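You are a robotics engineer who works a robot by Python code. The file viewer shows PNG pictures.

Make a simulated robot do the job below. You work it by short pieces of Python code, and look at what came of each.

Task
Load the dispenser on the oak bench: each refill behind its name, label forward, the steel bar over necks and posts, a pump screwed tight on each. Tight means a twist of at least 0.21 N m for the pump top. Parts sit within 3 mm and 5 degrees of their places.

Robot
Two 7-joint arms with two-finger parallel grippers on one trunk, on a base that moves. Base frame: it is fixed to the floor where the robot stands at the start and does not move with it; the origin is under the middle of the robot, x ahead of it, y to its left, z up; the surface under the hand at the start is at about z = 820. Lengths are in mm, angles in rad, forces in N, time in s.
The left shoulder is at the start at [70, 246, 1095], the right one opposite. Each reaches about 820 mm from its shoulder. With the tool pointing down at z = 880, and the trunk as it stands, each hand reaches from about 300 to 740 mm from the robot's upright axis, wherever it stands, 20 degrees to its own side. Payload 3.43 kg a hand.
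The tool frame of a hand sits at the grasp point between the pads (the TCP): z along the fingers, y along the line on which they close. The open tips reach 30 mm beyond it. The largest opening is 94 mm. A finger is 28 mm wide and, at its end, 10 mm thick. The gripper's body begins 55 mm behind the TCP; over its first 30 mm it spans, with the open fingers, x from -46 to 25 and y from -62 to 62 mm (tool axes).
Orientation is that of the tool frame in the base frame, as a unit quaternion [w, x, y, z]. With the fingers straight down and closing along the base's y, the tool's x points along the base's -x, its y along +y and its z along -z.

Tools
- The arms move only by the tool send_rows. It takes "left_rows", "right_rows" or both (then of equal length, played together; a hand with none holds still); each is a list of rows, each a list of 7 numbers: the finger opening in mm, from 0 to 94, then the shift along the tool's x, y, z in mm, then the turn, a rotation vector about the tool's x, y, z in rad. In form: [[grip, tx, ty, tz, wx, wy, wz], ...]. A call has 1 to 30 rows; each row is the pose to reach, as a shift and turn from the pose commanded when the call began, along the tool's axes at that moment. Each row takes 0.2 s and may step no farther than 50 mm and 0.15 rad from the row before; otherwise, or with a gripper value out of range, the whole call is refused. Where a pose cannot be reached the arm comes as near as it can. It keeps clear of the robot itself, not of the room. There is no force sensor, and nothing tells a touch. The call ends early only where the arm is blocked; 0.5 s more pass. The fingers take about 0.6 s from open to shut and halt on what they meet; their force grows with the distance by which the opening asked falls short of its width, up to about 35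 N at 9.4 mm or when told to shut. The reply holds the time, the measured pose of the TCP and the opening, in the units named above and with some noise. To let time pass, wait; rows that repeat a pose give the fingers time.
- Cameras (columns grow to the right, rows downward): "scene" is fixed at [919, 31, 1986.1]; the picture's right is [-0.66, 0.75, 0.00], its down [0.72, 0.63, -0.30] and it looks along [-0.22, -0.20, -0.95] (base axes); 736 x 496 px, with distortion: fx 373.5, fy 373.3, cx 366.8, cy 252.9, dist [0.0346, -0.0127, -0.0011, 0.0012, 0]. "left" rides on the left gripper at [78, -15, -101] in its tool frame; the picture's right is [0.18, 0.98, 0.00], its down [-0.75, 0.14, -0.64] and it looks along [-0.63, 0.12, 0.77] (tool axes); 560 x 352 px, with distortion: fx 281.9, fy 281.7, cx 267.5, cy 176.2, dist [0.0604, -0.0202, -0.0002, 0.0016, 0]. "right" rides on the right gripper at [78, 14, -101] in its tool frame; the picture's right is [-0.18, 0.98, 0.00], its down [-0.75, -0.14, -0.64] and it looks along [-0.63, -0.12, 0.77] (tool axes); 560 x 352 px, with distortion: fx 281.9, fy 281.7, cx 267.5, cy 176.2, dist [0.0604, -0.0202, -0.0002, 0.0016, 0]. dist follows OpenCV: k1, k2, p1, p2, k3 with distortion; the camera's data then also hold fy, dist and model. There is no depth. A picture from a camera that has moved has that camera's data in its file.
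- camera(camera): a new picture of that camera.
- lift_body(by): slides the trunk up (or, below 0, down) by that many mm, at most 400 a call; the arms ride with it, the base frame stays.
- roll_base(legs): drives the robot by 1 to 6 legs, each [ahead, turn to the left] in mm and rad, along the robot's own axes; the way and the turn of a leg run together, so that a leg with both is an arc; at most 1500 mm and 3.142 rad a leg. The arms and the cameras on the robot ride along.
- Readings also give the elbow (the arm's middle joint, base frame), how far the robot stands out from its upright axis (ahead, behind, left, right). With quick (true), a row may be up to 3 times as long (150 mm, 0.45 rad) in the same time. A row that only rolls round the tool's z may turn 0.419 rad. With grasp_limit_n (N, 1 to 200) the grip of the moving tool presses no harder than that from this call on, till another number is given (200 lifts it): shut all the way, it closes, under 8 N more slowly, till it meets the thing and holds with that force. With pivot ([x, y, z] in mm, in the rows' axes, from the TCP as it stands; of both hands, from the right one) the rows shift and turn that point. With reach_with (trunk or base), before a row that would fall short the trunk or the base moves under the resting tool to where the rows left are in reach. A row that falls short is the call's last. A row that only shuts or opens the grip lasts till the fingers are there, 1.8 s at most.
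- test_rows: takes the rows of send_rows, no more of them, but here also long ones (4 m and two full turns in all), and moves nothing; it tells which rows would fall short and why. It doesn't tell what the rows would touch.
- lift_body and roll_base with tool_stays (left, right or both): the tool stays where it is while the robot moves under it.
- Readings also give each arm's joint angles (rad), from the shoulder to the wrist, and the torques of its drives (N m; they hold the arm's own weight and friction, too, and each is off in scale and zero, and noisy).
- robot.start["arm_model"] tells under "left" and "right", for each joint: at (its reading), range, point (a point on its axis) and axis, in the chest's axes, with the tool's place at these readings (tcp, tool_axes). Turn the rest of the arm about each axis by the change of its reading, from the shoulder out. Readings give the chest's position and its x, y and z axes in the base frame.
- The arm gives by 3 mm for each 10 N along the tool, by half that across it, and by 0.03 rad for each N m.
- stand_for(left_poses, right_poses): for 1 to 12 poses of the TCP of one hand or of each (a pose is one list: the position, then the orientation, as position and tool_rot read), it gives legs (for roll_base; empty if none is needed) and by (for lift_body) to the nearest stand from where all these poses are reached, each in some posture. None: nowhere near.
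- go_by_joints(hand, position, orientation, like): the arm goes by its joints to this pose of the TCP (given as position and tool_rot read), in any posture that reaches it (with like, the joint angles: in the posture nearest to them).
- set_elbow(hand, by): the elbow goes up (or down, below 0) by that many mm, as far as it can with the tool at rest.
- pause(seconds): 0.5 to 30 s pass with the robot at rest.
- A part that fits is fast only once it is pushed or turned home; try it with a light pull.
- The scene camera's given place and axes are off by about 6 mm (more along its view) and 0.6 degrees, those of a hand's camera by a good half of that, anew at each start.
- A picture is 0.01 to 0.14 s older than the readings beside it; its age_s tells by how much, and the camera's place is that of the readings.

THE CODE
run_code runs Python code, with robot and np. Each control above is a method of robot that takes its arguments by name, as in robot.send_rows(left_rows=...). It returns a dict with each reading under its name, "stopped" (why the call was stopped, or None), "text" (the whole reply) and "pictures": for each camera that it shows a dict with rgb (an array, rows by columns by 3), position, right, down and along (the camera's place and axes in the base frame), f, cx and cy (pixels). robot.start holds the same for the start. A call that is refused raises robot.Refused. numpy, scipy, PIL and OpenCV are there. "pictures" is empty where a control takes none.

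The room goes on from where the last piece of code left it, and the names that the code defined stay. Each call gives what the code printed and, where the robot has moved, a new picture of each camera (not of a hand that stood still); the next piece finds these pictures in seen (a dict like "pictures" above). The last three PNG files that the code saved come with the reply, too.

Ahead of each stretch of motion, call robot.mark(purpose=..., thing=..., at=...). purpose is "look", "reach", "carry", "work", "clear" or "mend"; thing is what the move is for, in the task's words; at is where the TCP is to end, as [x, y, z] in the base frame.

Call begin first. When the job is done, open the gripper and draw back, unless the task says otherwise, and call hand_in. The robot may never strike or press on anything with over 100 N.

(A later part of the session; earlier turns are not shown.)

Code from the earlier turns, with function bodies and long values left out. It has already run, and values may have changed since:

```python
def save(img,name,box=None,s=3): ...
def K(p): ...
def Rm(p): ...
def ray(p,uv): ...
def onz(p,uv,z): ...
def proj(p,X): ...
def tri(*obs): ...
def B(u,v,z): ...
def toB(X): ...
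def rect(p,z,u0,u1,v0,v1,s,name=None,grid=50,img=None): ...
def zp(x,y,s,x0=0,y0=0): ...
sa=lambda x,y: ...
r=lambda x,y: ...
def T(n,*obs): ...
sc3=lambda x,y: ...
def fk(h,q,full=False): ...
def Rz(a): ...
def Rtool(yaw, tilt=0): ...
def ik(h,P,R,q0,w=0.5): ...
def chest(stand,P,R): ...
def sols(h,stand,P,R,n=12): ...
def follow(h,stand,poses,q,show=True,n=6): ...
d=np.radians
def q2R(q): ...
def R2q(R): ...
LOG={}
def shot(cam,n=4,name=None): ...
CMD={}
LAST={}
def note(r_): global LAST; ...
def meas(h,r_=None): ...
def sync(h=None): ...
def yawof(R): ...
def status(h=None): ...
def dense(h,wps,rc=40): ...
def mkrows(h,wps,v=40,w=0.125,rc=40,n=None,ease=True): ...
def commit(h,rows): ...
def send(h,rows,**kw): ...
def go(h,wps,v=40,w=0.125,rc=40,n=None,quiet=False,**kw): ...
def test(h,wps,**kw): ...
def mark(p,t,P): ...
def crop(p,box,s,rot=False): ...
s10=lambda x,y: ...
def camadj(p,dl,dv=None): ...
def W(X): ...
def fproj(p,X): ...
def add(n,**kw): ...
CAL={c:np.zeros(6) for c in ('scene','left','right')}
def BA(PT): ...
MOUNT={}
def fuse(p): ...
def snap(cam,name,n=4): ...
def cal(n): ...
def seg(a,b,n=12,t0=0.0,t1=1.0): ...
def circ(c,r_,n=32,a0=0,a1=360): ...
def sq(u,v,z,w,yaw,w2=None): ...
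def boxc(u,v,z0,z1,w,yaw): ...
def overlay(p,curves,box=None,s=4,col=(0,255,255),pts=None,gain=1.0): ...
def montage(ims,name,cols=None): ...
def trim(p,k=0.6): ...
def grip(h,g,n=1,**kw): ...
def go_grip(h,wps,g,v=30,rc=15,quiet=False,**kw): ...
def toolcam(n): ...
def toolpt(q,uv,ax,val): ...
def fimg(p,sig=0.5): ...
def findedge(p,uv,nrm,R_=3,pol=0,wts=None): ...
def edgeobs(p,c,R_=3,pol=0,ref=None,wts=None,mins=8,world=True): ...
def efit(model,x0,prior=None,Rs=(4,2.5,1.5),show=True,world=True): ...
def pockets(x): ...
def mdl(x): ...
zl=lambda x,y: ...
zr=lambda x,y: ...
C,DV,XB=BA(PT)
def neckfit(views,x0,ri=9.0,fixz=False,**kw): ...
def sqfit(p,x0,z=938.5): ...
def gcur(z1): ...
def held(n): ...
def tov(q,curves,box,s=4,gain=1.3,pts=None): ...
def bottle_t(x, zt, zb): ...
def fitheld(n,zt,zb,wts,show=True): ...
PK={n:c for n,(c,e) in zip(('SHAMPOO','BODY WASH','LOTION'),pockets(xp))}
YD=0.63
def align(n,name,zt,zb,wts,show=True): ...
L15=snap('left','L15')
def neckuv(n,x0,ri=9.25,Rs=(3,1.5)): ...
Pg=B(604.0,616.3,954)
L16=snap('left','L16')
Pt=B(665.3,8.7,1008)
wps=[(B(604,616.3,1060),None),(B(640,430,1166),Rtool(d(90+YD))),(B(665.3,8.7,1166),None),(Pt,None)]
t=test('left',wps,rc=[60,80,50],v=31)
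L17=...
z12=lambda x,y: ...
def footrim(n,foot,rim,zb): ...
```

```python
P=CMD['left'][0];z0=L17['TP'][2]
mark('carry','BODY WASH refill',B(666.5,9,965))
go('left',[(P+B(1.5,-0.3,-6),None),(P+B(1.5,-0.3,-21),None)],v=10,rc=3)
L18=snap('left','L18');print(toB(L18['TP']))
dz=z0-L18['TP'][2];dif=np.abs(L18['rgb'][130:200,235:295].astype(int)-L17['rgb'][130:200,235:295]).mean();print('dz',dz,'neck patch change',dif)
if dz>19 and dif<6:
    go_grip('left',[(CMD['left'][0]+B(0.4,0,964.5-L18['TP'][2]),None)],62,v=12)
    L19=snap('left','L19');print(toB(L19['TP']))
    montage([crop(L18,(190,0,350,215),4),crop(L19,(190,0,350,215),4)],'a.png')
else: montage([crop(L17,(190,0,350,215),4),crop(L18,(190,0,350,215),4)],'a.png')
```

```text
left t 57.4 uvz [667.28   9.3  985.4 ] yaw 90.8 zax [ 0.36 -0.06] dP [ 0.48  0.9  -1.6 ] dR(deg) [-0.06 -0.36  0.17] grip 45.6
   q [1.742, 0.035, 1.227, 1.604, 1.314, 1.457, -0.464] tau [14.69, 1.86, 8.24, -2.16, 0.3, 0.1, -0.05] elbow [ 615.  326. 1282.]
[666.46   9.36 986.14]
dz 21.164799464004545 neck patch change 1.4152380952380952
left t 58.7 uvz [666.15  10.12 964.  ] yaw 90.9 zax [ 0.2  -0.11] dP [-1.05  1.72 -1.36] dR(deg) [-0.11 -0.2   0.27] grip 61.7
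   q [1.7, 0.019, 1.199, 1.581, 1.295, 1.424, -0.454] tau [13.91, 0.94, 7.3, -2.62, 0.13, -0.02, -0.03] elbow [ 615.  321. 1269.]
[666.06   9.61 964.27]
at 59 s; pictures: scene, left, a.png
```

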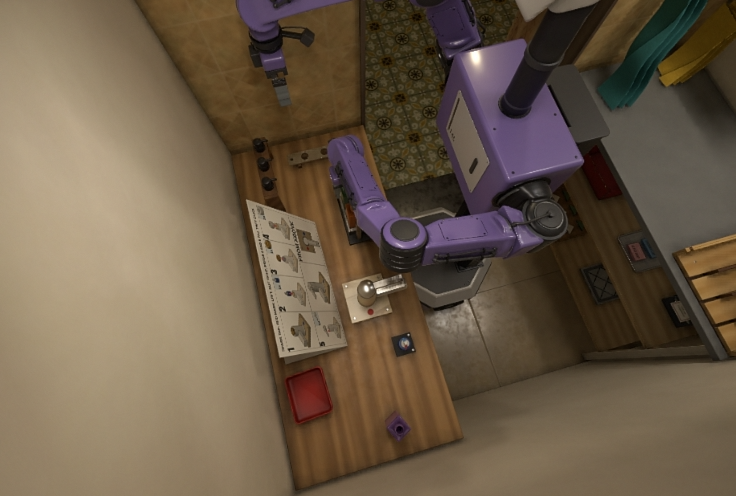

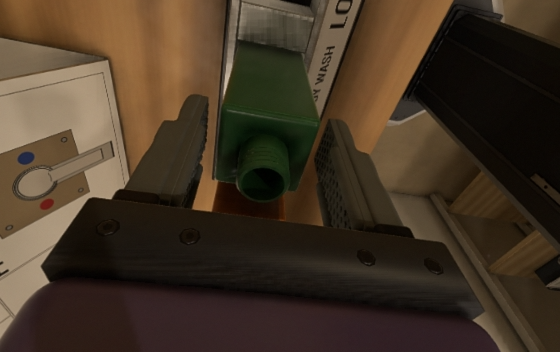

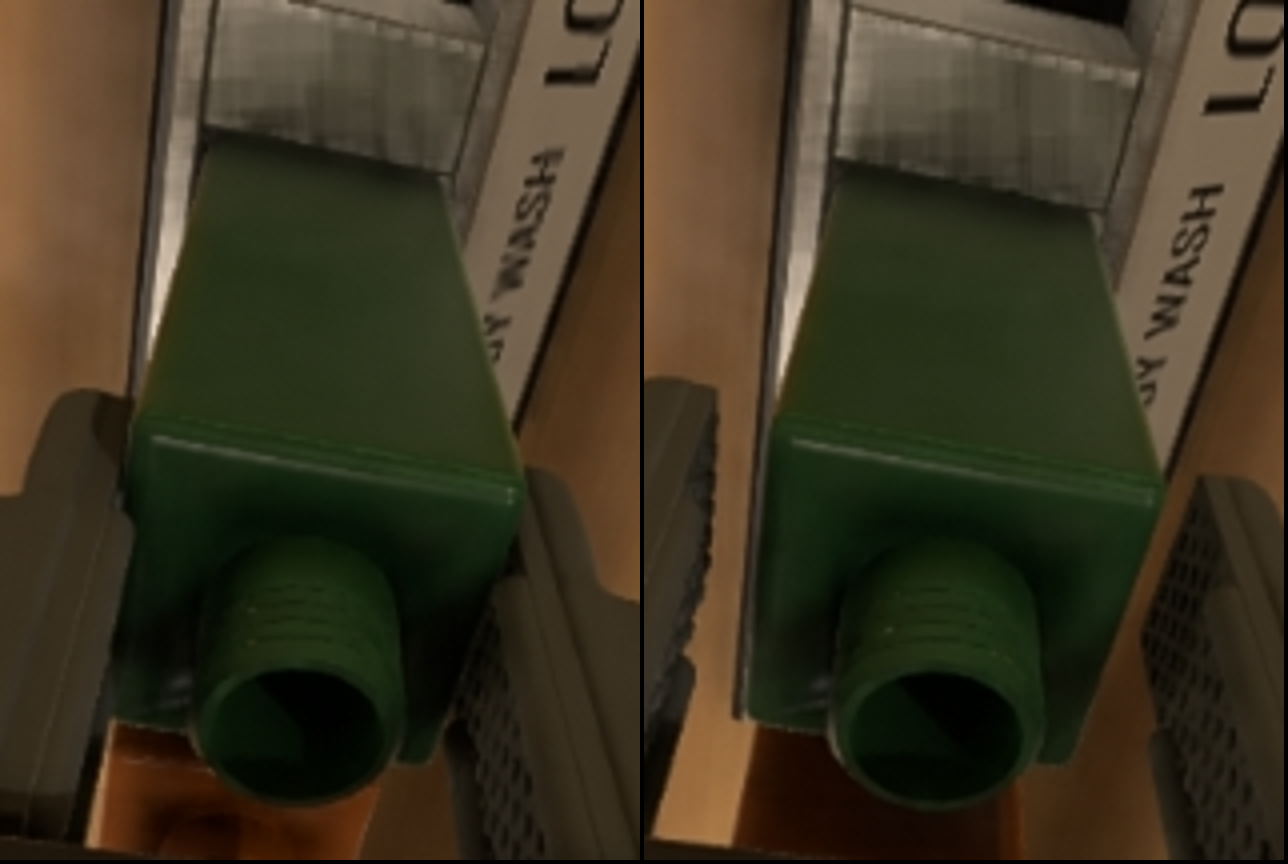

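```python
p=cal('L15');print('wall foot',toB(onz(p,[(347,48),(420,62),(495,77)],0)))
pn=neckfit(['L15','S0'],[709.5,691.5,962],ri=9.25,fixz=True,Rs=(2,1.5))
def pc(x): return boxc(x[0],x[1],820,939,44,x[2])+[circ((x[0],x[1],962),9.25)]
xq=[pn[0],pn[1],28]
montage([overlay(cal('L15'),pc(xq),s=6,gain=1.5),overlay(camadj(L16,CAL['left']),pc(xq),s=4,gain=1.5)],'a.png')
# outline of the right hand's camera in the scene picture
TPr,TRr=meas('right')
def tbox(x0,x1,y0,y1,z0,z1,P,R):
    c=np.array([[x,y,z] for x in(x0,x1) for y in(y0,y1) for z in(z0,z1)],float);c=toB(P+c@R.T)
    return [seg(c[i],c[j],3) for i in range(8) for j in range(i) if bin(i^j).count('1')==1]
overlay(cal('S2'),tbox(-46,25,-62,62,-85,-55,TPr,TRr)+tbox(65,105,-6,34,-135,-90,TPr,TRr),(230,0,330,115),9,gain=1.5).save('b.png')
```

```text
wall foot [[ 269.55  782.06    0.  ]
 [ -17.26  775.7     0.  ]
 [-326.79  772.6     0.  ]]
fit [707.11 692.31 962.     8.03] n 52 med px 0.22
at 59 s; pictures: a.png, b.png
```

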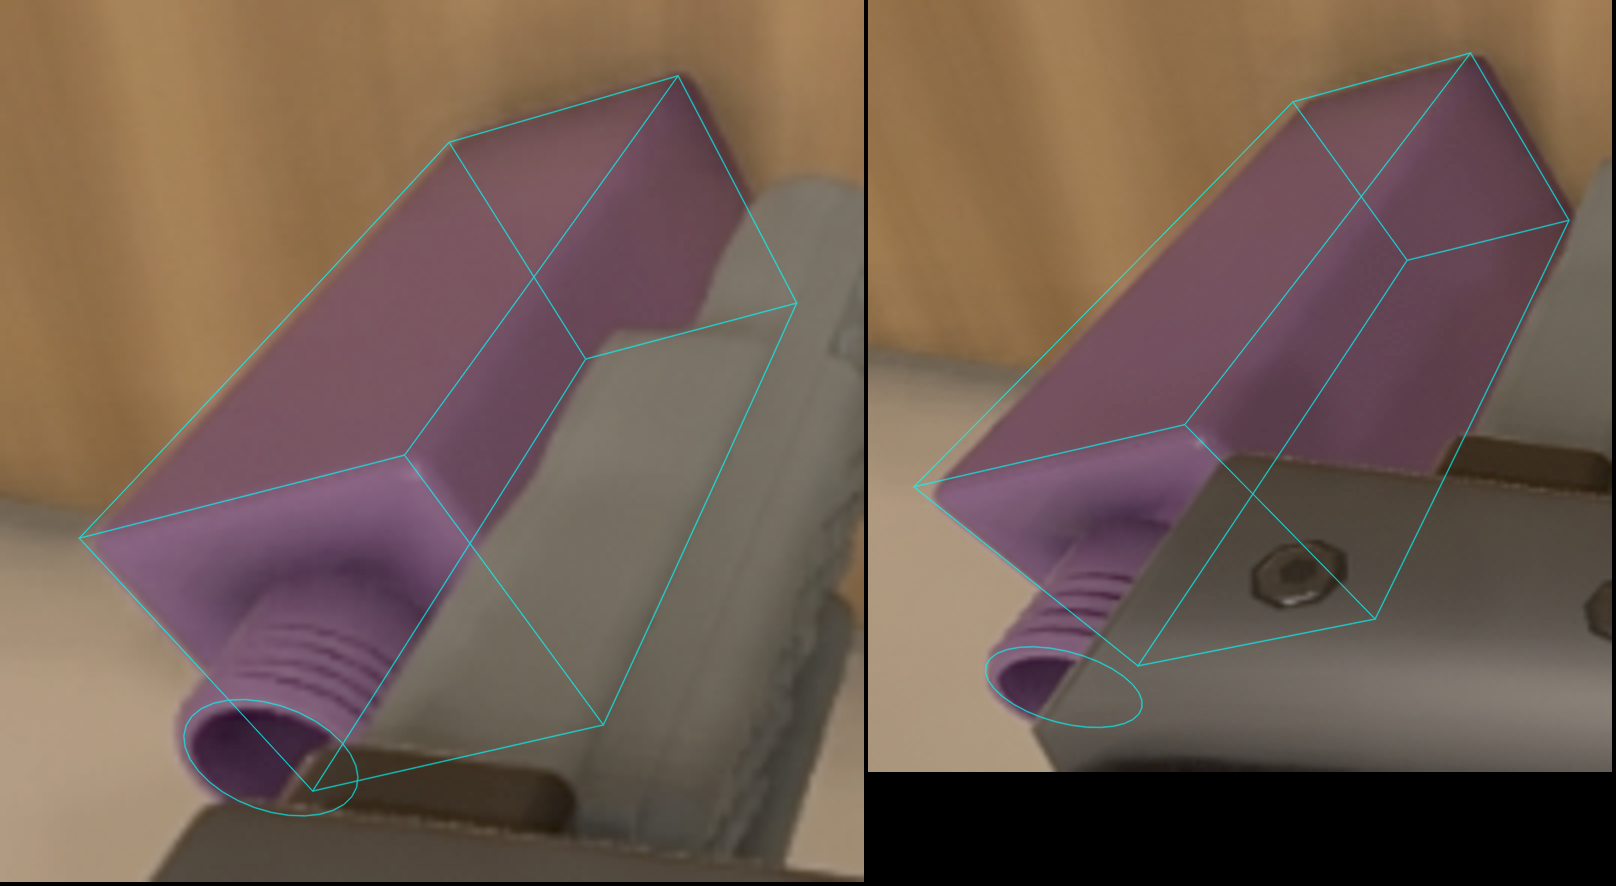

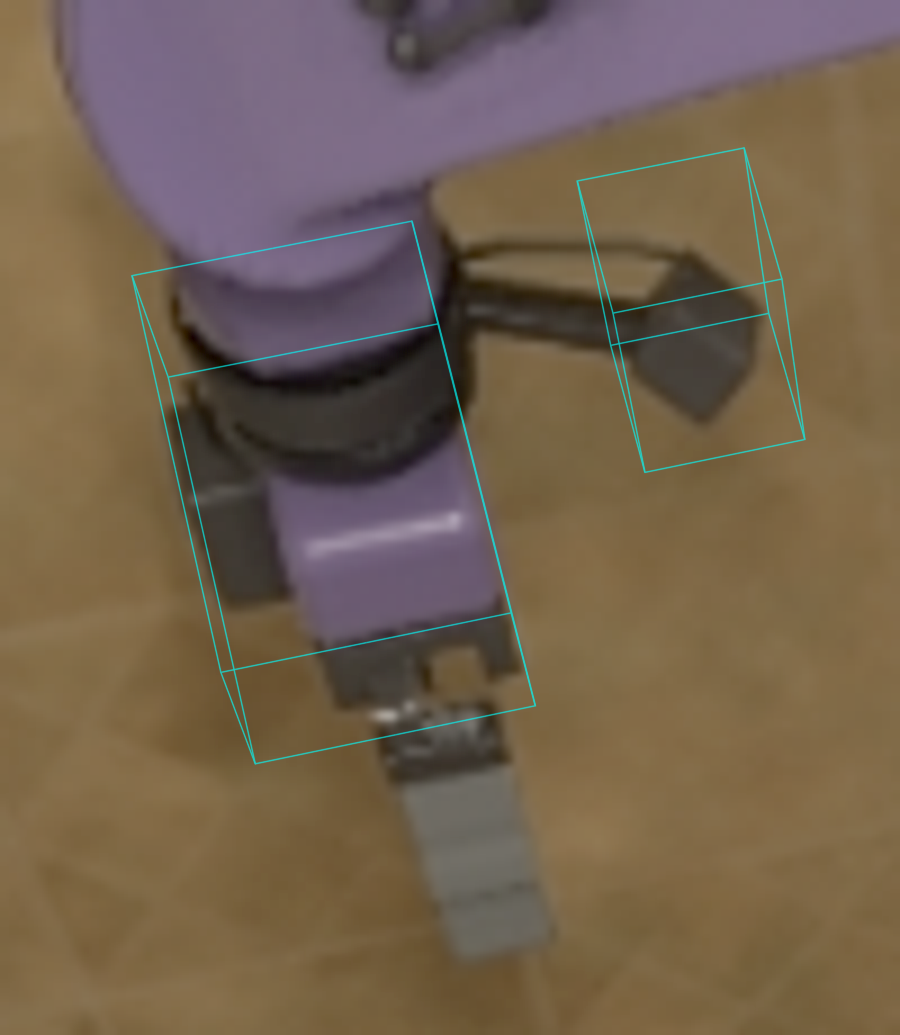

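```python
trim(L19,0.5)
P=toB(CMD['left'][0]);Pt=B(706.5,692,1022)
wps=[(B(P[0],P[1],1075),None,66),(B(706.5,692,1072),Rtool(d(168)),68),(Pt,None,68)]
t=test('left',wps,rc=[45,45],v=42)
if 'every row' in t['text']:
    mark('reach','LOTION refill',Pt)
    go('left',wps,rc=[45,45],v=42)
    L20=snap('left','L20');print(toB(L20['TP']))
    S3=snap('scene','S3');DV['S3']=DV['S0']
    o=neckfit([cal('L20')],[706.5,692.3,962],fixz=True)
    montage([overlay(cal('L20'),pc([o[0],o[1],28]),s=6,gain=1.5),crop(S3,(320,150,400,260),8)],'a.png')
```

```text
21 rows: every row is in reach
left t 63.3 uvz [ 707.44  692.29 1021.8 ] yaw 167.9 zax [-0.23 -0.04] dP [ 0.94  0.29 -0.2 ] dR(deg) [-0.04  0.23 -0.12] grip 66.7
   q [2.171, 1.47, 0.819, 1.391, 1.127, 1.723, -0.848] tau [9.46, -8.47, 7.64, -1.78, 0.04, -0.06, -0.03] elbow [ 381.  630. 1256.]
[ 707.99  692.67 1022.37]
fit [706.55 693.2  962.     9.37] n 32 med px 0.06
at 63 s; pictures: scene, left, a.png
```

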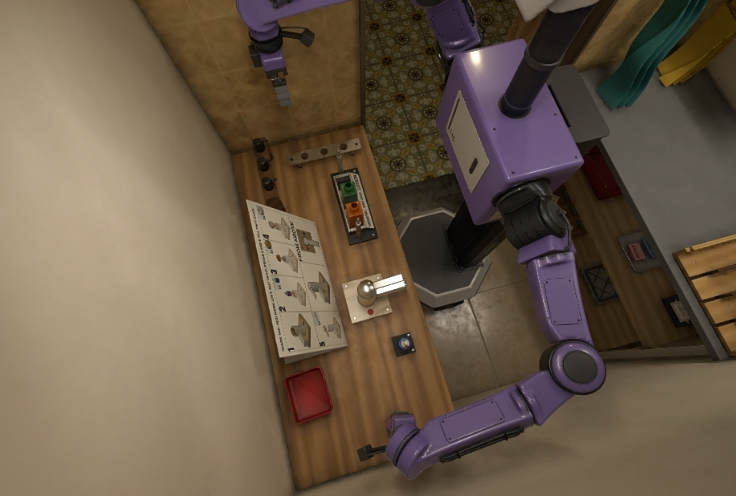

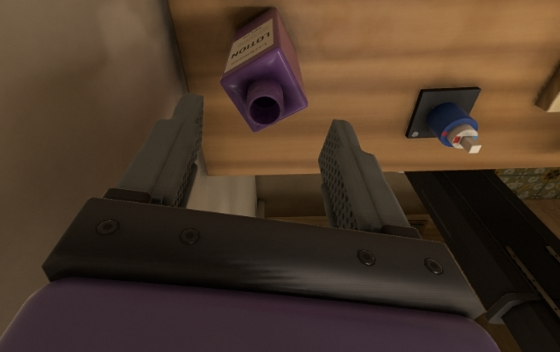

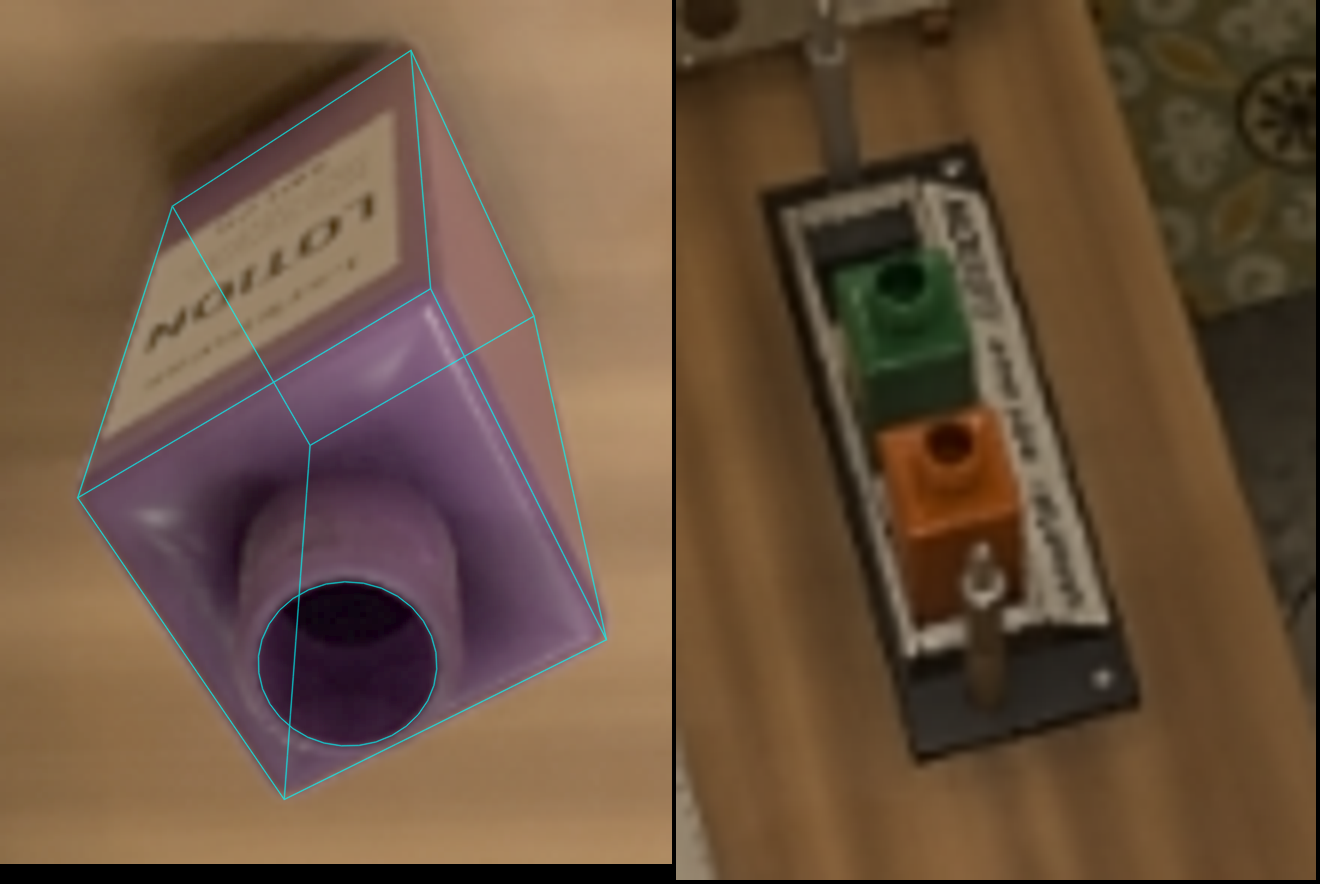

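```python
trim(L20,0.7)
Pg=B(706.4,693.0,954)
mark('reach','LOTION refill',Pg)
rows=mkrows('left',[(B(706.4,693,995),Rtool(d(118)),68),(Pg,None,60)],v=22,w=0.14,rc=12);rows.append([0]+rows[-1][1:])
send('left',rows);status('left')
L21=snap('left','L21');print(toB(L21['TP']))
crop(L21,(170,0,380,240),4).save('a.png')
```

```text
left t 66.5 uvz [706.94 691.97 954.2 ] yaw 118.1 zax [0.14 0.08] dP [ 0.54 -1.03  0.2 ] dR(deg) [ 0.08 -0.14  0.05] grip 46.0
   q [2.033, 1.407, 0.735, 1.346, 1.319, 1.445, -1.618] tau [10.22, -6.66, 7.12, -2.57, 0.14, 0.01, -0.07] elbow [ 401.  625. 1254.]
[706.73 691.58 954.34]
at 67 s; pictures: scene, left, a.png
```

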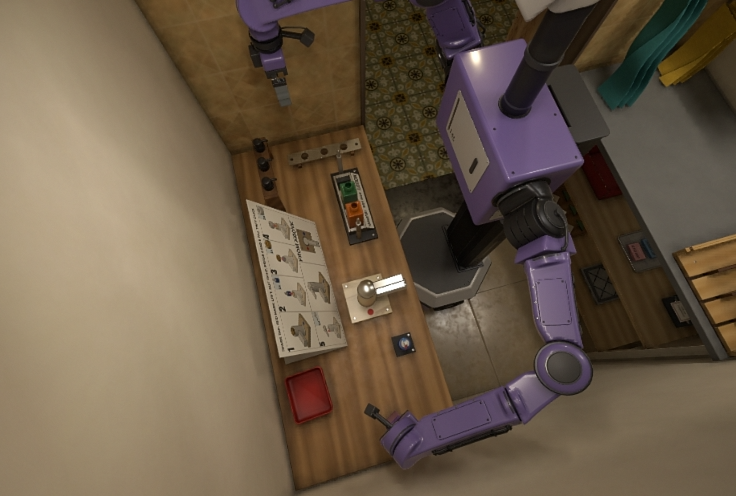

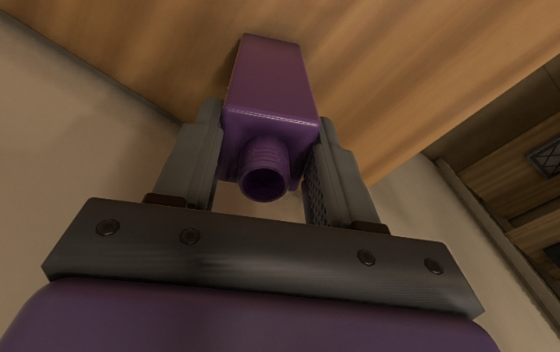

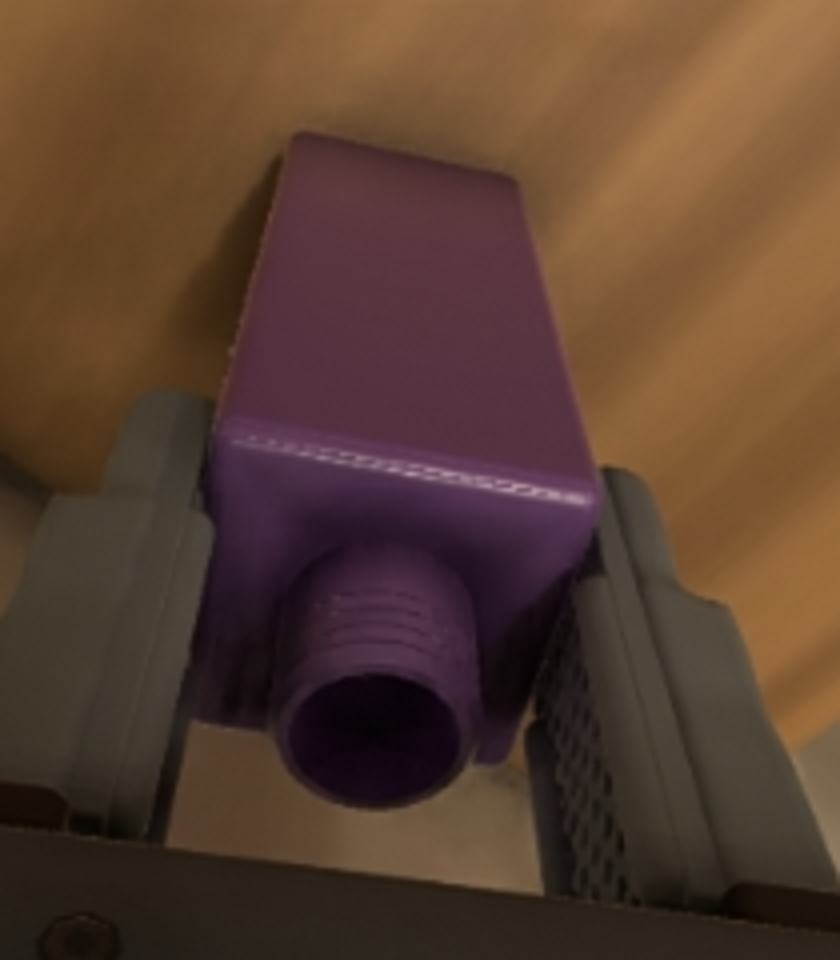

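```python
Pt=B(668.3,-59.3,1009)
wps=[(B(706.4,693,1060),Rtool(d(125))),(B(690,430,1166),Rtool(d(180))),(B(668.3,-59.3,1142),Rtool(d(270+YD))),(Pt,None)]
t=test('left',wps,rc=[60,80,40],v=35)
if 'every row' in t['text']:
    mark('carry','LOTION refill',Pt)
    go('left',wps,rc=[60,80,40],v=35)
    L22=snap('left','L22');print(toB(L22['TP']))
    save(L22['rgb'],'a.png',None,2.5);crop(L22,(225,0,325,70),12).save('b.png')
```

```text
30 rows: every row is in reach
left t 73.0 uvz [ 669.24  -60.25 1007.3 ] yaw -89.5 zax [0.21 0.15] dP [ 0.94 -0.95 -1.7 ] dR(deg) [ 0.15 -0.21 -0.14] grip 46.0
   q [1.628, -0.166, 1.382, 1.332, 1.164, 1.669, 2.56] tau [14.89, 0.62, 8.33, -2.32, 0.08, -0.01, -0.03] elbow [ 609.  269. 1254.]
[ 669.52  -59.31 1008.03]
at 73 s; pictures: scene, left, a.png, b.png
```

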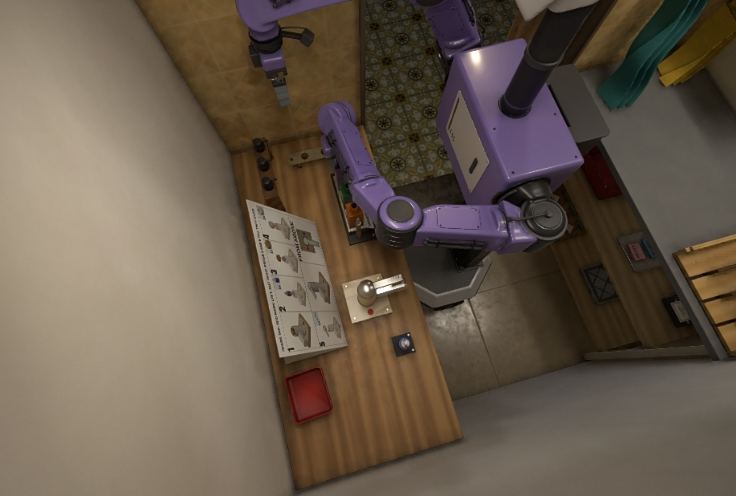

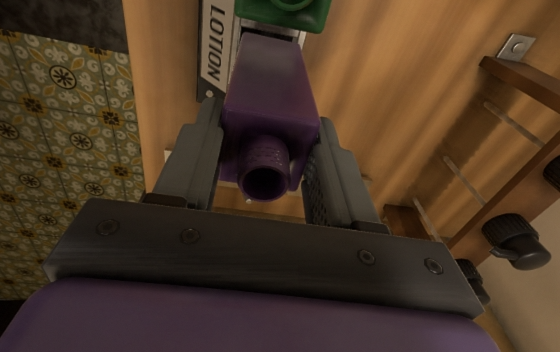

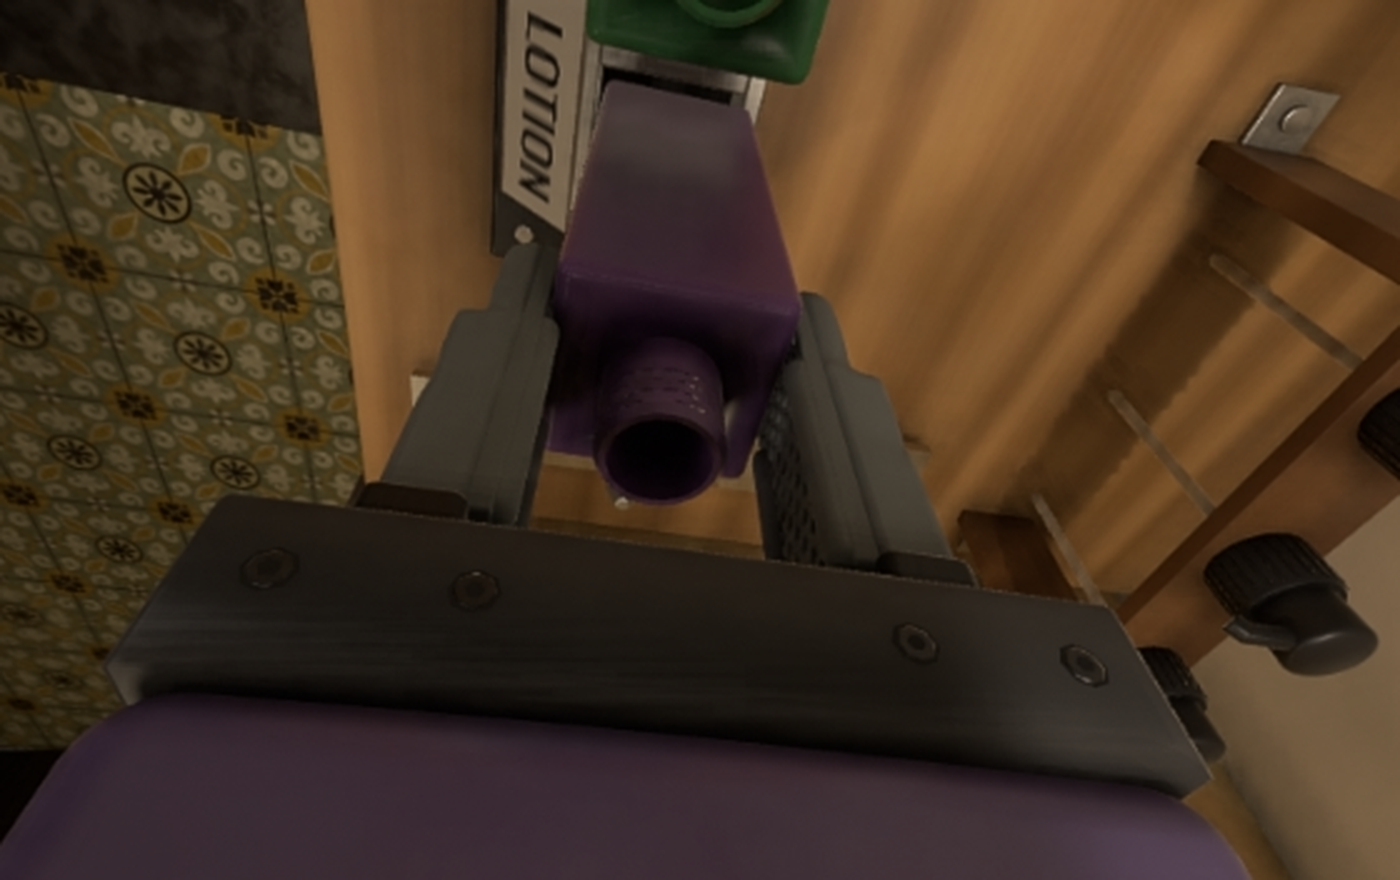

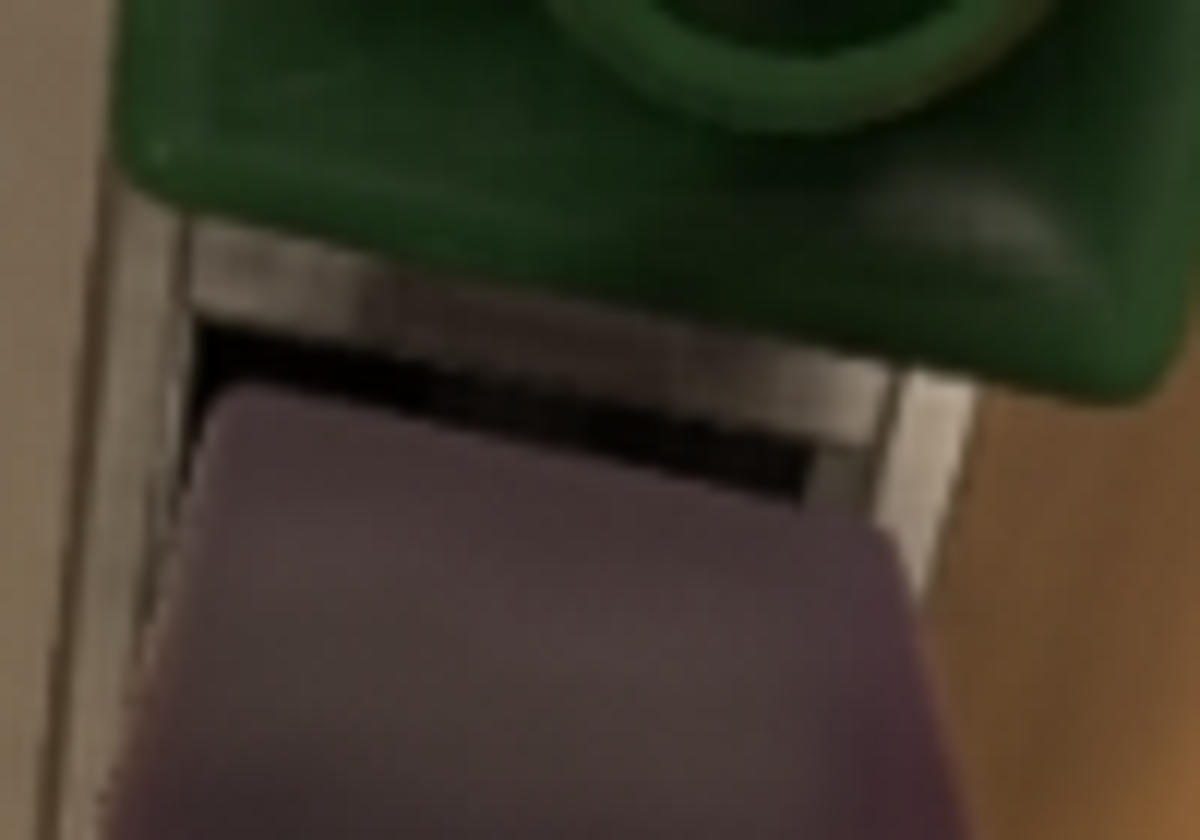

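```python
footrim('L22',[z12(222,378),z12(888,521)],[z12(183,307),z12(876,453)],135)
```

```text
foot [[648.02 -37.12 873.03]
 [691.29 -36.87 873.03]] 
rim [[644.63 -36.26 861.8 ]
 [691.1  -35.71 861.8 ]] 
foot-rim centre [ 1.79 -1.01 11.23]
at 73 s; pictures: none, as the robot has not moved
```

```python
P=CMD['left'][0];z0=L22['TP'][2]
mark('carry','LOTION refill',B(667.8,-60,966))
go('left',[(P+B(-1.5,-0.6,-5),None),(P+B(-1.5,-0.6,-20),None)],v=10,rc=3)
L23=snap('left','L23');print(toB(L23['TP']))
dz=z0-L23['TP'][2];dif=np.abs(L23['rgb'][130:200,235:295].astype(int)-L22['rgb'][130:200,235:295]).mean();print('dz',dz,'neck patch change',dif)
if dz>18 and dif<6:
    go_grip('left',[(CMD['left'][0]+B(0.4,0,966-L23['TP'][2]),None)],62,v=12)
    L24=snap('left','L24');print(toB(L24['TP']))
    montage([crop(L23,(190,0,350,215),4),crop(L24,(190,0,350,215),4)],'a.png')
    save(L24['rgb'],'b.png',None,2.5)
else: montage([crop(L22,(190,0,350,215),4),crop(L23,(190,0,350,215),4)],'a.png')
```

```text
left t 74.2 uvz [667.2  -59.68 986.8 ] yaw -89.5 zax [0.21 0.15] dP [ 0.4   0.22 -2.2 ] dR(deg) [ 0.15 -0.21 -0.14] grip 46.0
   q [1.588, -0.173, 1.36, 1.325, 1.145, 1.635, 2.58] tau [14.71, 0.98, 8.27, -1.56, 0.07, -0.01, -0.05] elbow [ 609.  262. 1244.]
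[666.73 -59.11 987.95]
dz 20.070475442614566 neck patch change 1.6843650793650793
left t 75.6 uvz [668.18 -61.55 966.2 ] yaw -89.5 zax [0.11 0.2 ] dP [ 0.98 -1.65 -0.85] dR(deg) [ 0.2  -0.11 -0.08] grip 61.7
   q [1.546, -0.188, 1.335, 1.293, 1.129, 1.606, 2.585] tau [13.75, 0.51, 7.53, -1.38, 0.13, 0.0, -0.04] elbow [ 608.  259. 1230.]
[668.59 -61.14 965.91]
at 76 s; pictures: scene, left, a.png, b.png
```

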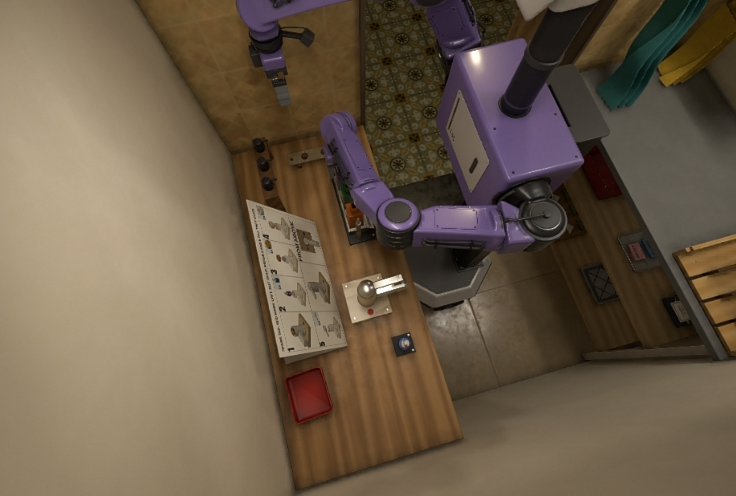

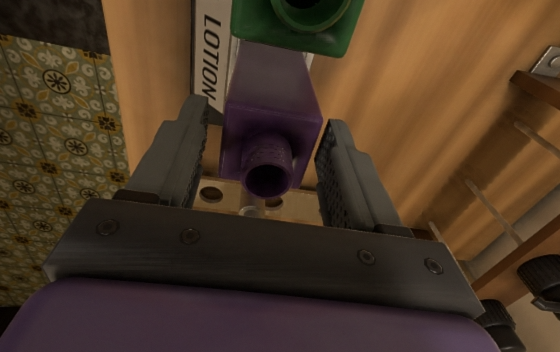

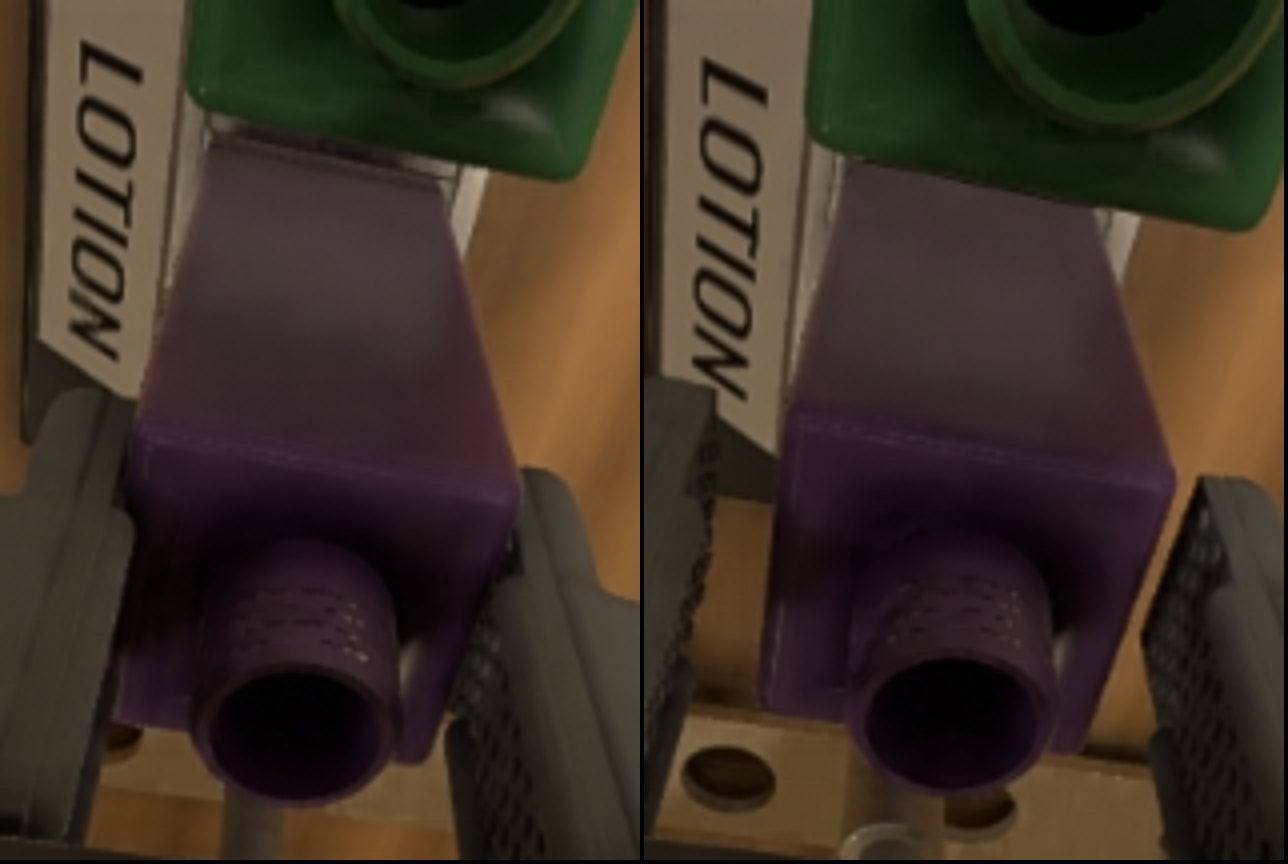

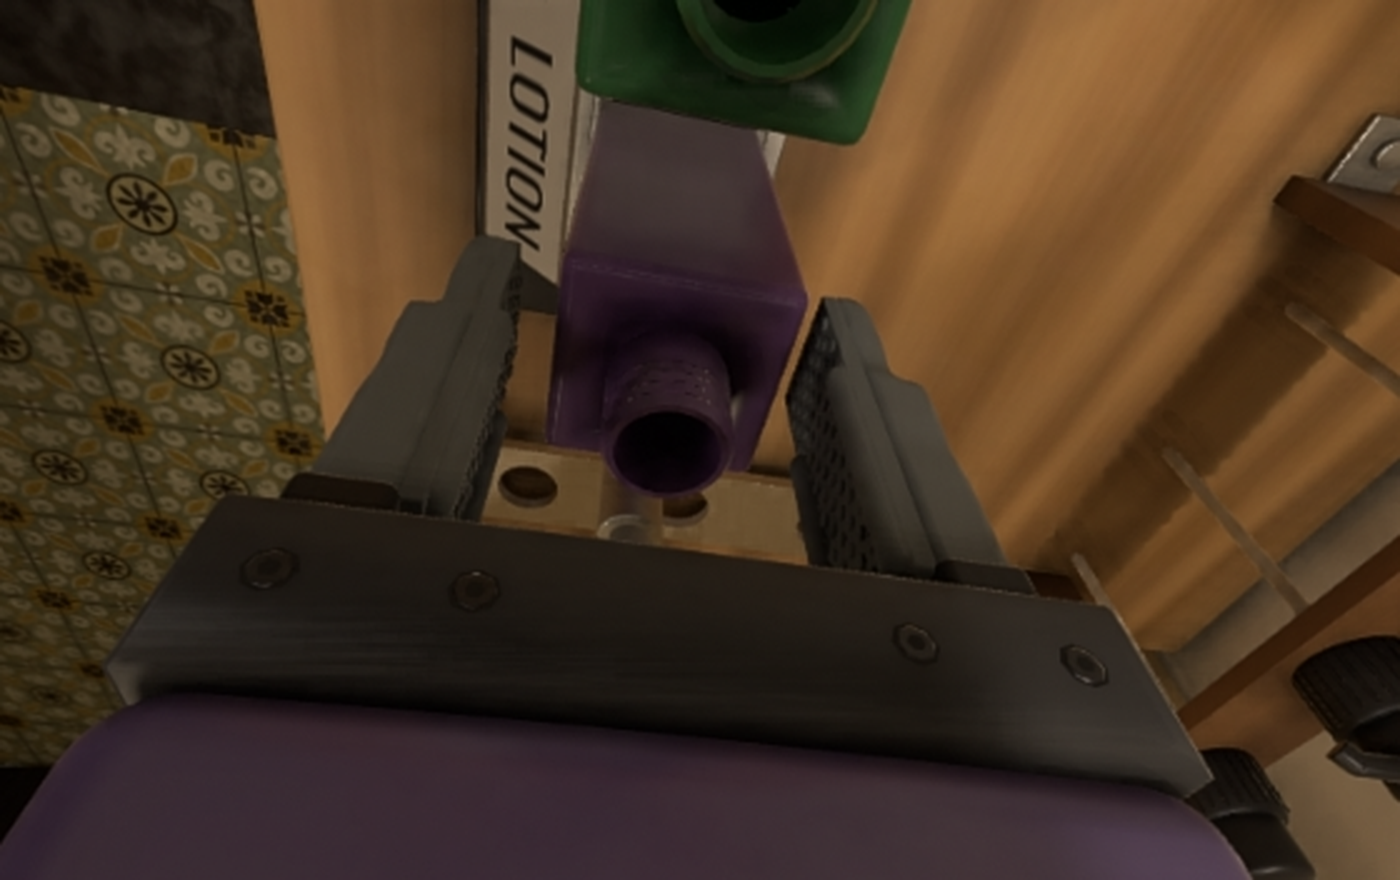

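```python
def both(lw,rw,lkw={},rkw={},n=None,dry=False):
    n=n or max(len(mkrows('left',lw,**lkw)),len(mkrows('right',rw,**rkw)))
    lr=mkrows('left',lw,n=n,**lkw);rr=mkrows('right',rw,n=n,**rkw)
    if dry: print(n,robot.test_rows(left_rows=lr,right_rows=rr)['text']);return
    r_=note(robot.send_rows(left_rows=lr,right_rows=rr));commit('left',lr);commit('right',rr);status()
trim(L24,0.5)
P=toB(CMD['left'][0])
Rl=Rtool(d(282),d(-30));print('tool z',toB(Rl[:,2]),'tool x',toB(Rl[:,0]))
Pl=B(640,250,1075)
lw=[(B(P[0],P[1],1070),None,70),(Pl,Rl,94)]
Pr=B(705,-209,905)
rw=[(B(712,-207,1000),Rtool(0),75),(Pr,None,66)]
both(lw,rw,dict(rc=45),dict(rc=60,v=30),dry=True)
st=(258.7,96.5,0,1243.3)
follow('left',st,[('up',lw[0][0],CMD['left'][1]),('rest',Pl,Rl)],np.array(LAST['left_joint angles']))
follow('right',st,[('bar',Pr,Rtool(0)),('bar',B(705,-210,857),Rtool(0)),('up',B(705,-210,1030),Rtool(d(-10))),('put',B(667,10,1030),Rtool(d(-90))),('put',B(667,10,982),Rtool(d(-90)))],np.array(LAST['right_joint angles']))
cam=dict(L24);m,Rmm=MOUNT['left'];cam['position']=Pl+Rl@m;cam['right'],cam['down'],cam['along']=(Rl@Rmm).T
print(toB(cam['position']),fproj(cam,W([[666,127,981],[666,79,975],[667,10,975],[668,-60,975],[668,-107,981],[668,-60,1020],[645,79,900]])))
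```

```text
tool z [ 0.1  -0.49 -0.87] tool x [-0.18  0.85 -0.5 ]
13 every row is in reach
up             [ 1.74 -0.16  1.45  1.34  1.22  1.78  2.5 ] err 0.0 elbow [ 606.  268. 1288.]
rest           [1.51 1.33 1.62 2.37 1.38 1.27 2.43] err 0.0 elbow [ 426.  617. 1239.]
bar            [ 2.23 -0.07 -0.21  1.92  0.69 -0.44 -0.51] err 0.0 elbow [ 576. -137. 1396.]
bar            [ 2.08 -0.02 -0.18  1.83  0.68 -0.35 -0.55] err 0.0 elbow [ 596. -149. 1359.]
up             [ 2.57 -0.21 -0.29  2.03  0.74 -0.77 -0.2 ] err 0.0 elbow [ 507.  -99. 1467.]
put            [ 2.74 -0.35  0.34  2.06  0.48 -0.7   1.95] err 0.0 elbow [ 460.  -41. 1479.]
put            [ 2.58 -0.35  0.32  2.03  0.38 -0.55  1.96] err 0.0 elbow [ 495.  -41. 1456.]
[ 600.8   360.96 1122.94] [[256.45 125.23]
 [243.26 139.85]
 [229.49 160.84]
 [219.37 176.2 ]
 [213.08 187.54]
 [214.86 203.82]
 [234.06  79.87]]
at 76 s; pictures: scene
```

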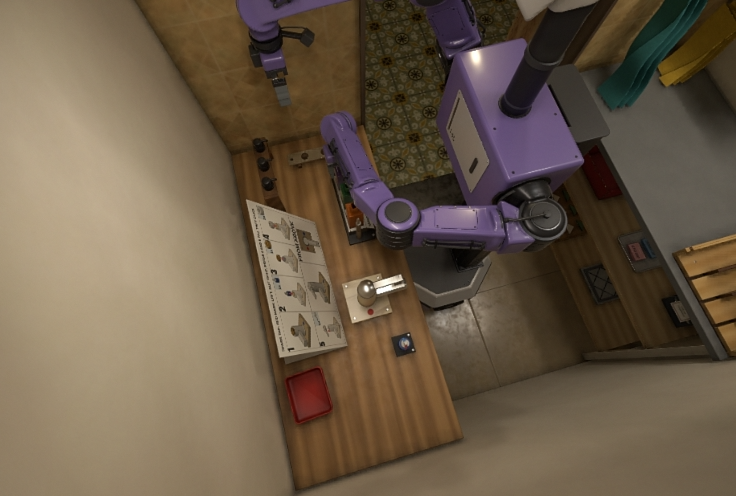

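```python
Rl=Rtool(d(278),d(-35));Pl=B(640,250,1072)
lr=mkrows('left',[(B(P[0],P[1],1070),None,70),(Pl,Rl,94)],rc=45)
rr=mkrows('right',rw,rc=60,v=34)
rr=[[94,0,0,0,0,0,0]]*4+rr
n=max(len(lr),len(rr));lr+=[lr[-1]]*(n-len(lr));rr+=[rr[-1]]*(n-len(rr))
t=robot.test_rows(left_rows=lr,right_rows=rr);print(n,t['text'])
if 'every row' in t['text']:
    mark('reach','steel bar',Pr)
    note(robot.send_rows(left_rows=lr,right_rows=rr));commit('left',lr);commit('right',rr);status()
    R4=snap('right','R4');L25=snap('left','L25');S4=snap('scene','S4');DV['S4']=DV['S0']
    save(R4['rgb'],'a.png',None,2.5);save(L25['rgb'],'b.png',None,2.5)
```

```text
16 every row is in reach
left t 79.1 uvz [ 639.48  250.95 1070.8 ] yaw -82.1 zax [  4.64 -32.59] dP [-0.52  0.95 -1.2 ] dR(deg) [-0.06 -0.08 -0.  ] grip 93.9
   q [1.452, 1.377, 1.63, 2.356, 1.494, 1.18, 2.272] tau [8.56, 0.73, 6.62, -0.87, 0.41, -0.23, -0.06] elbow [ 414.  620. 1236.]
right t 79.1 uvz [ 708.42 -209.06  900.1 ] yaw 0.1 zax [0.26 0.32] dP [ 3.42 -0.06 -4.9 ] dR(deg) [ 0.32 -0.26  0.06] grip 66.3
   q [2.215, -0.031, -0.192, 1.901, 0.618, -0.421, -0.466] tau [13.5, -0.08, -1.39, -3.09, -0.21, 0.07, -0.01] elbow [ 577. -149. 1396.]
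at 79 s; pictures: scene, right, left, a.png, b.png
```

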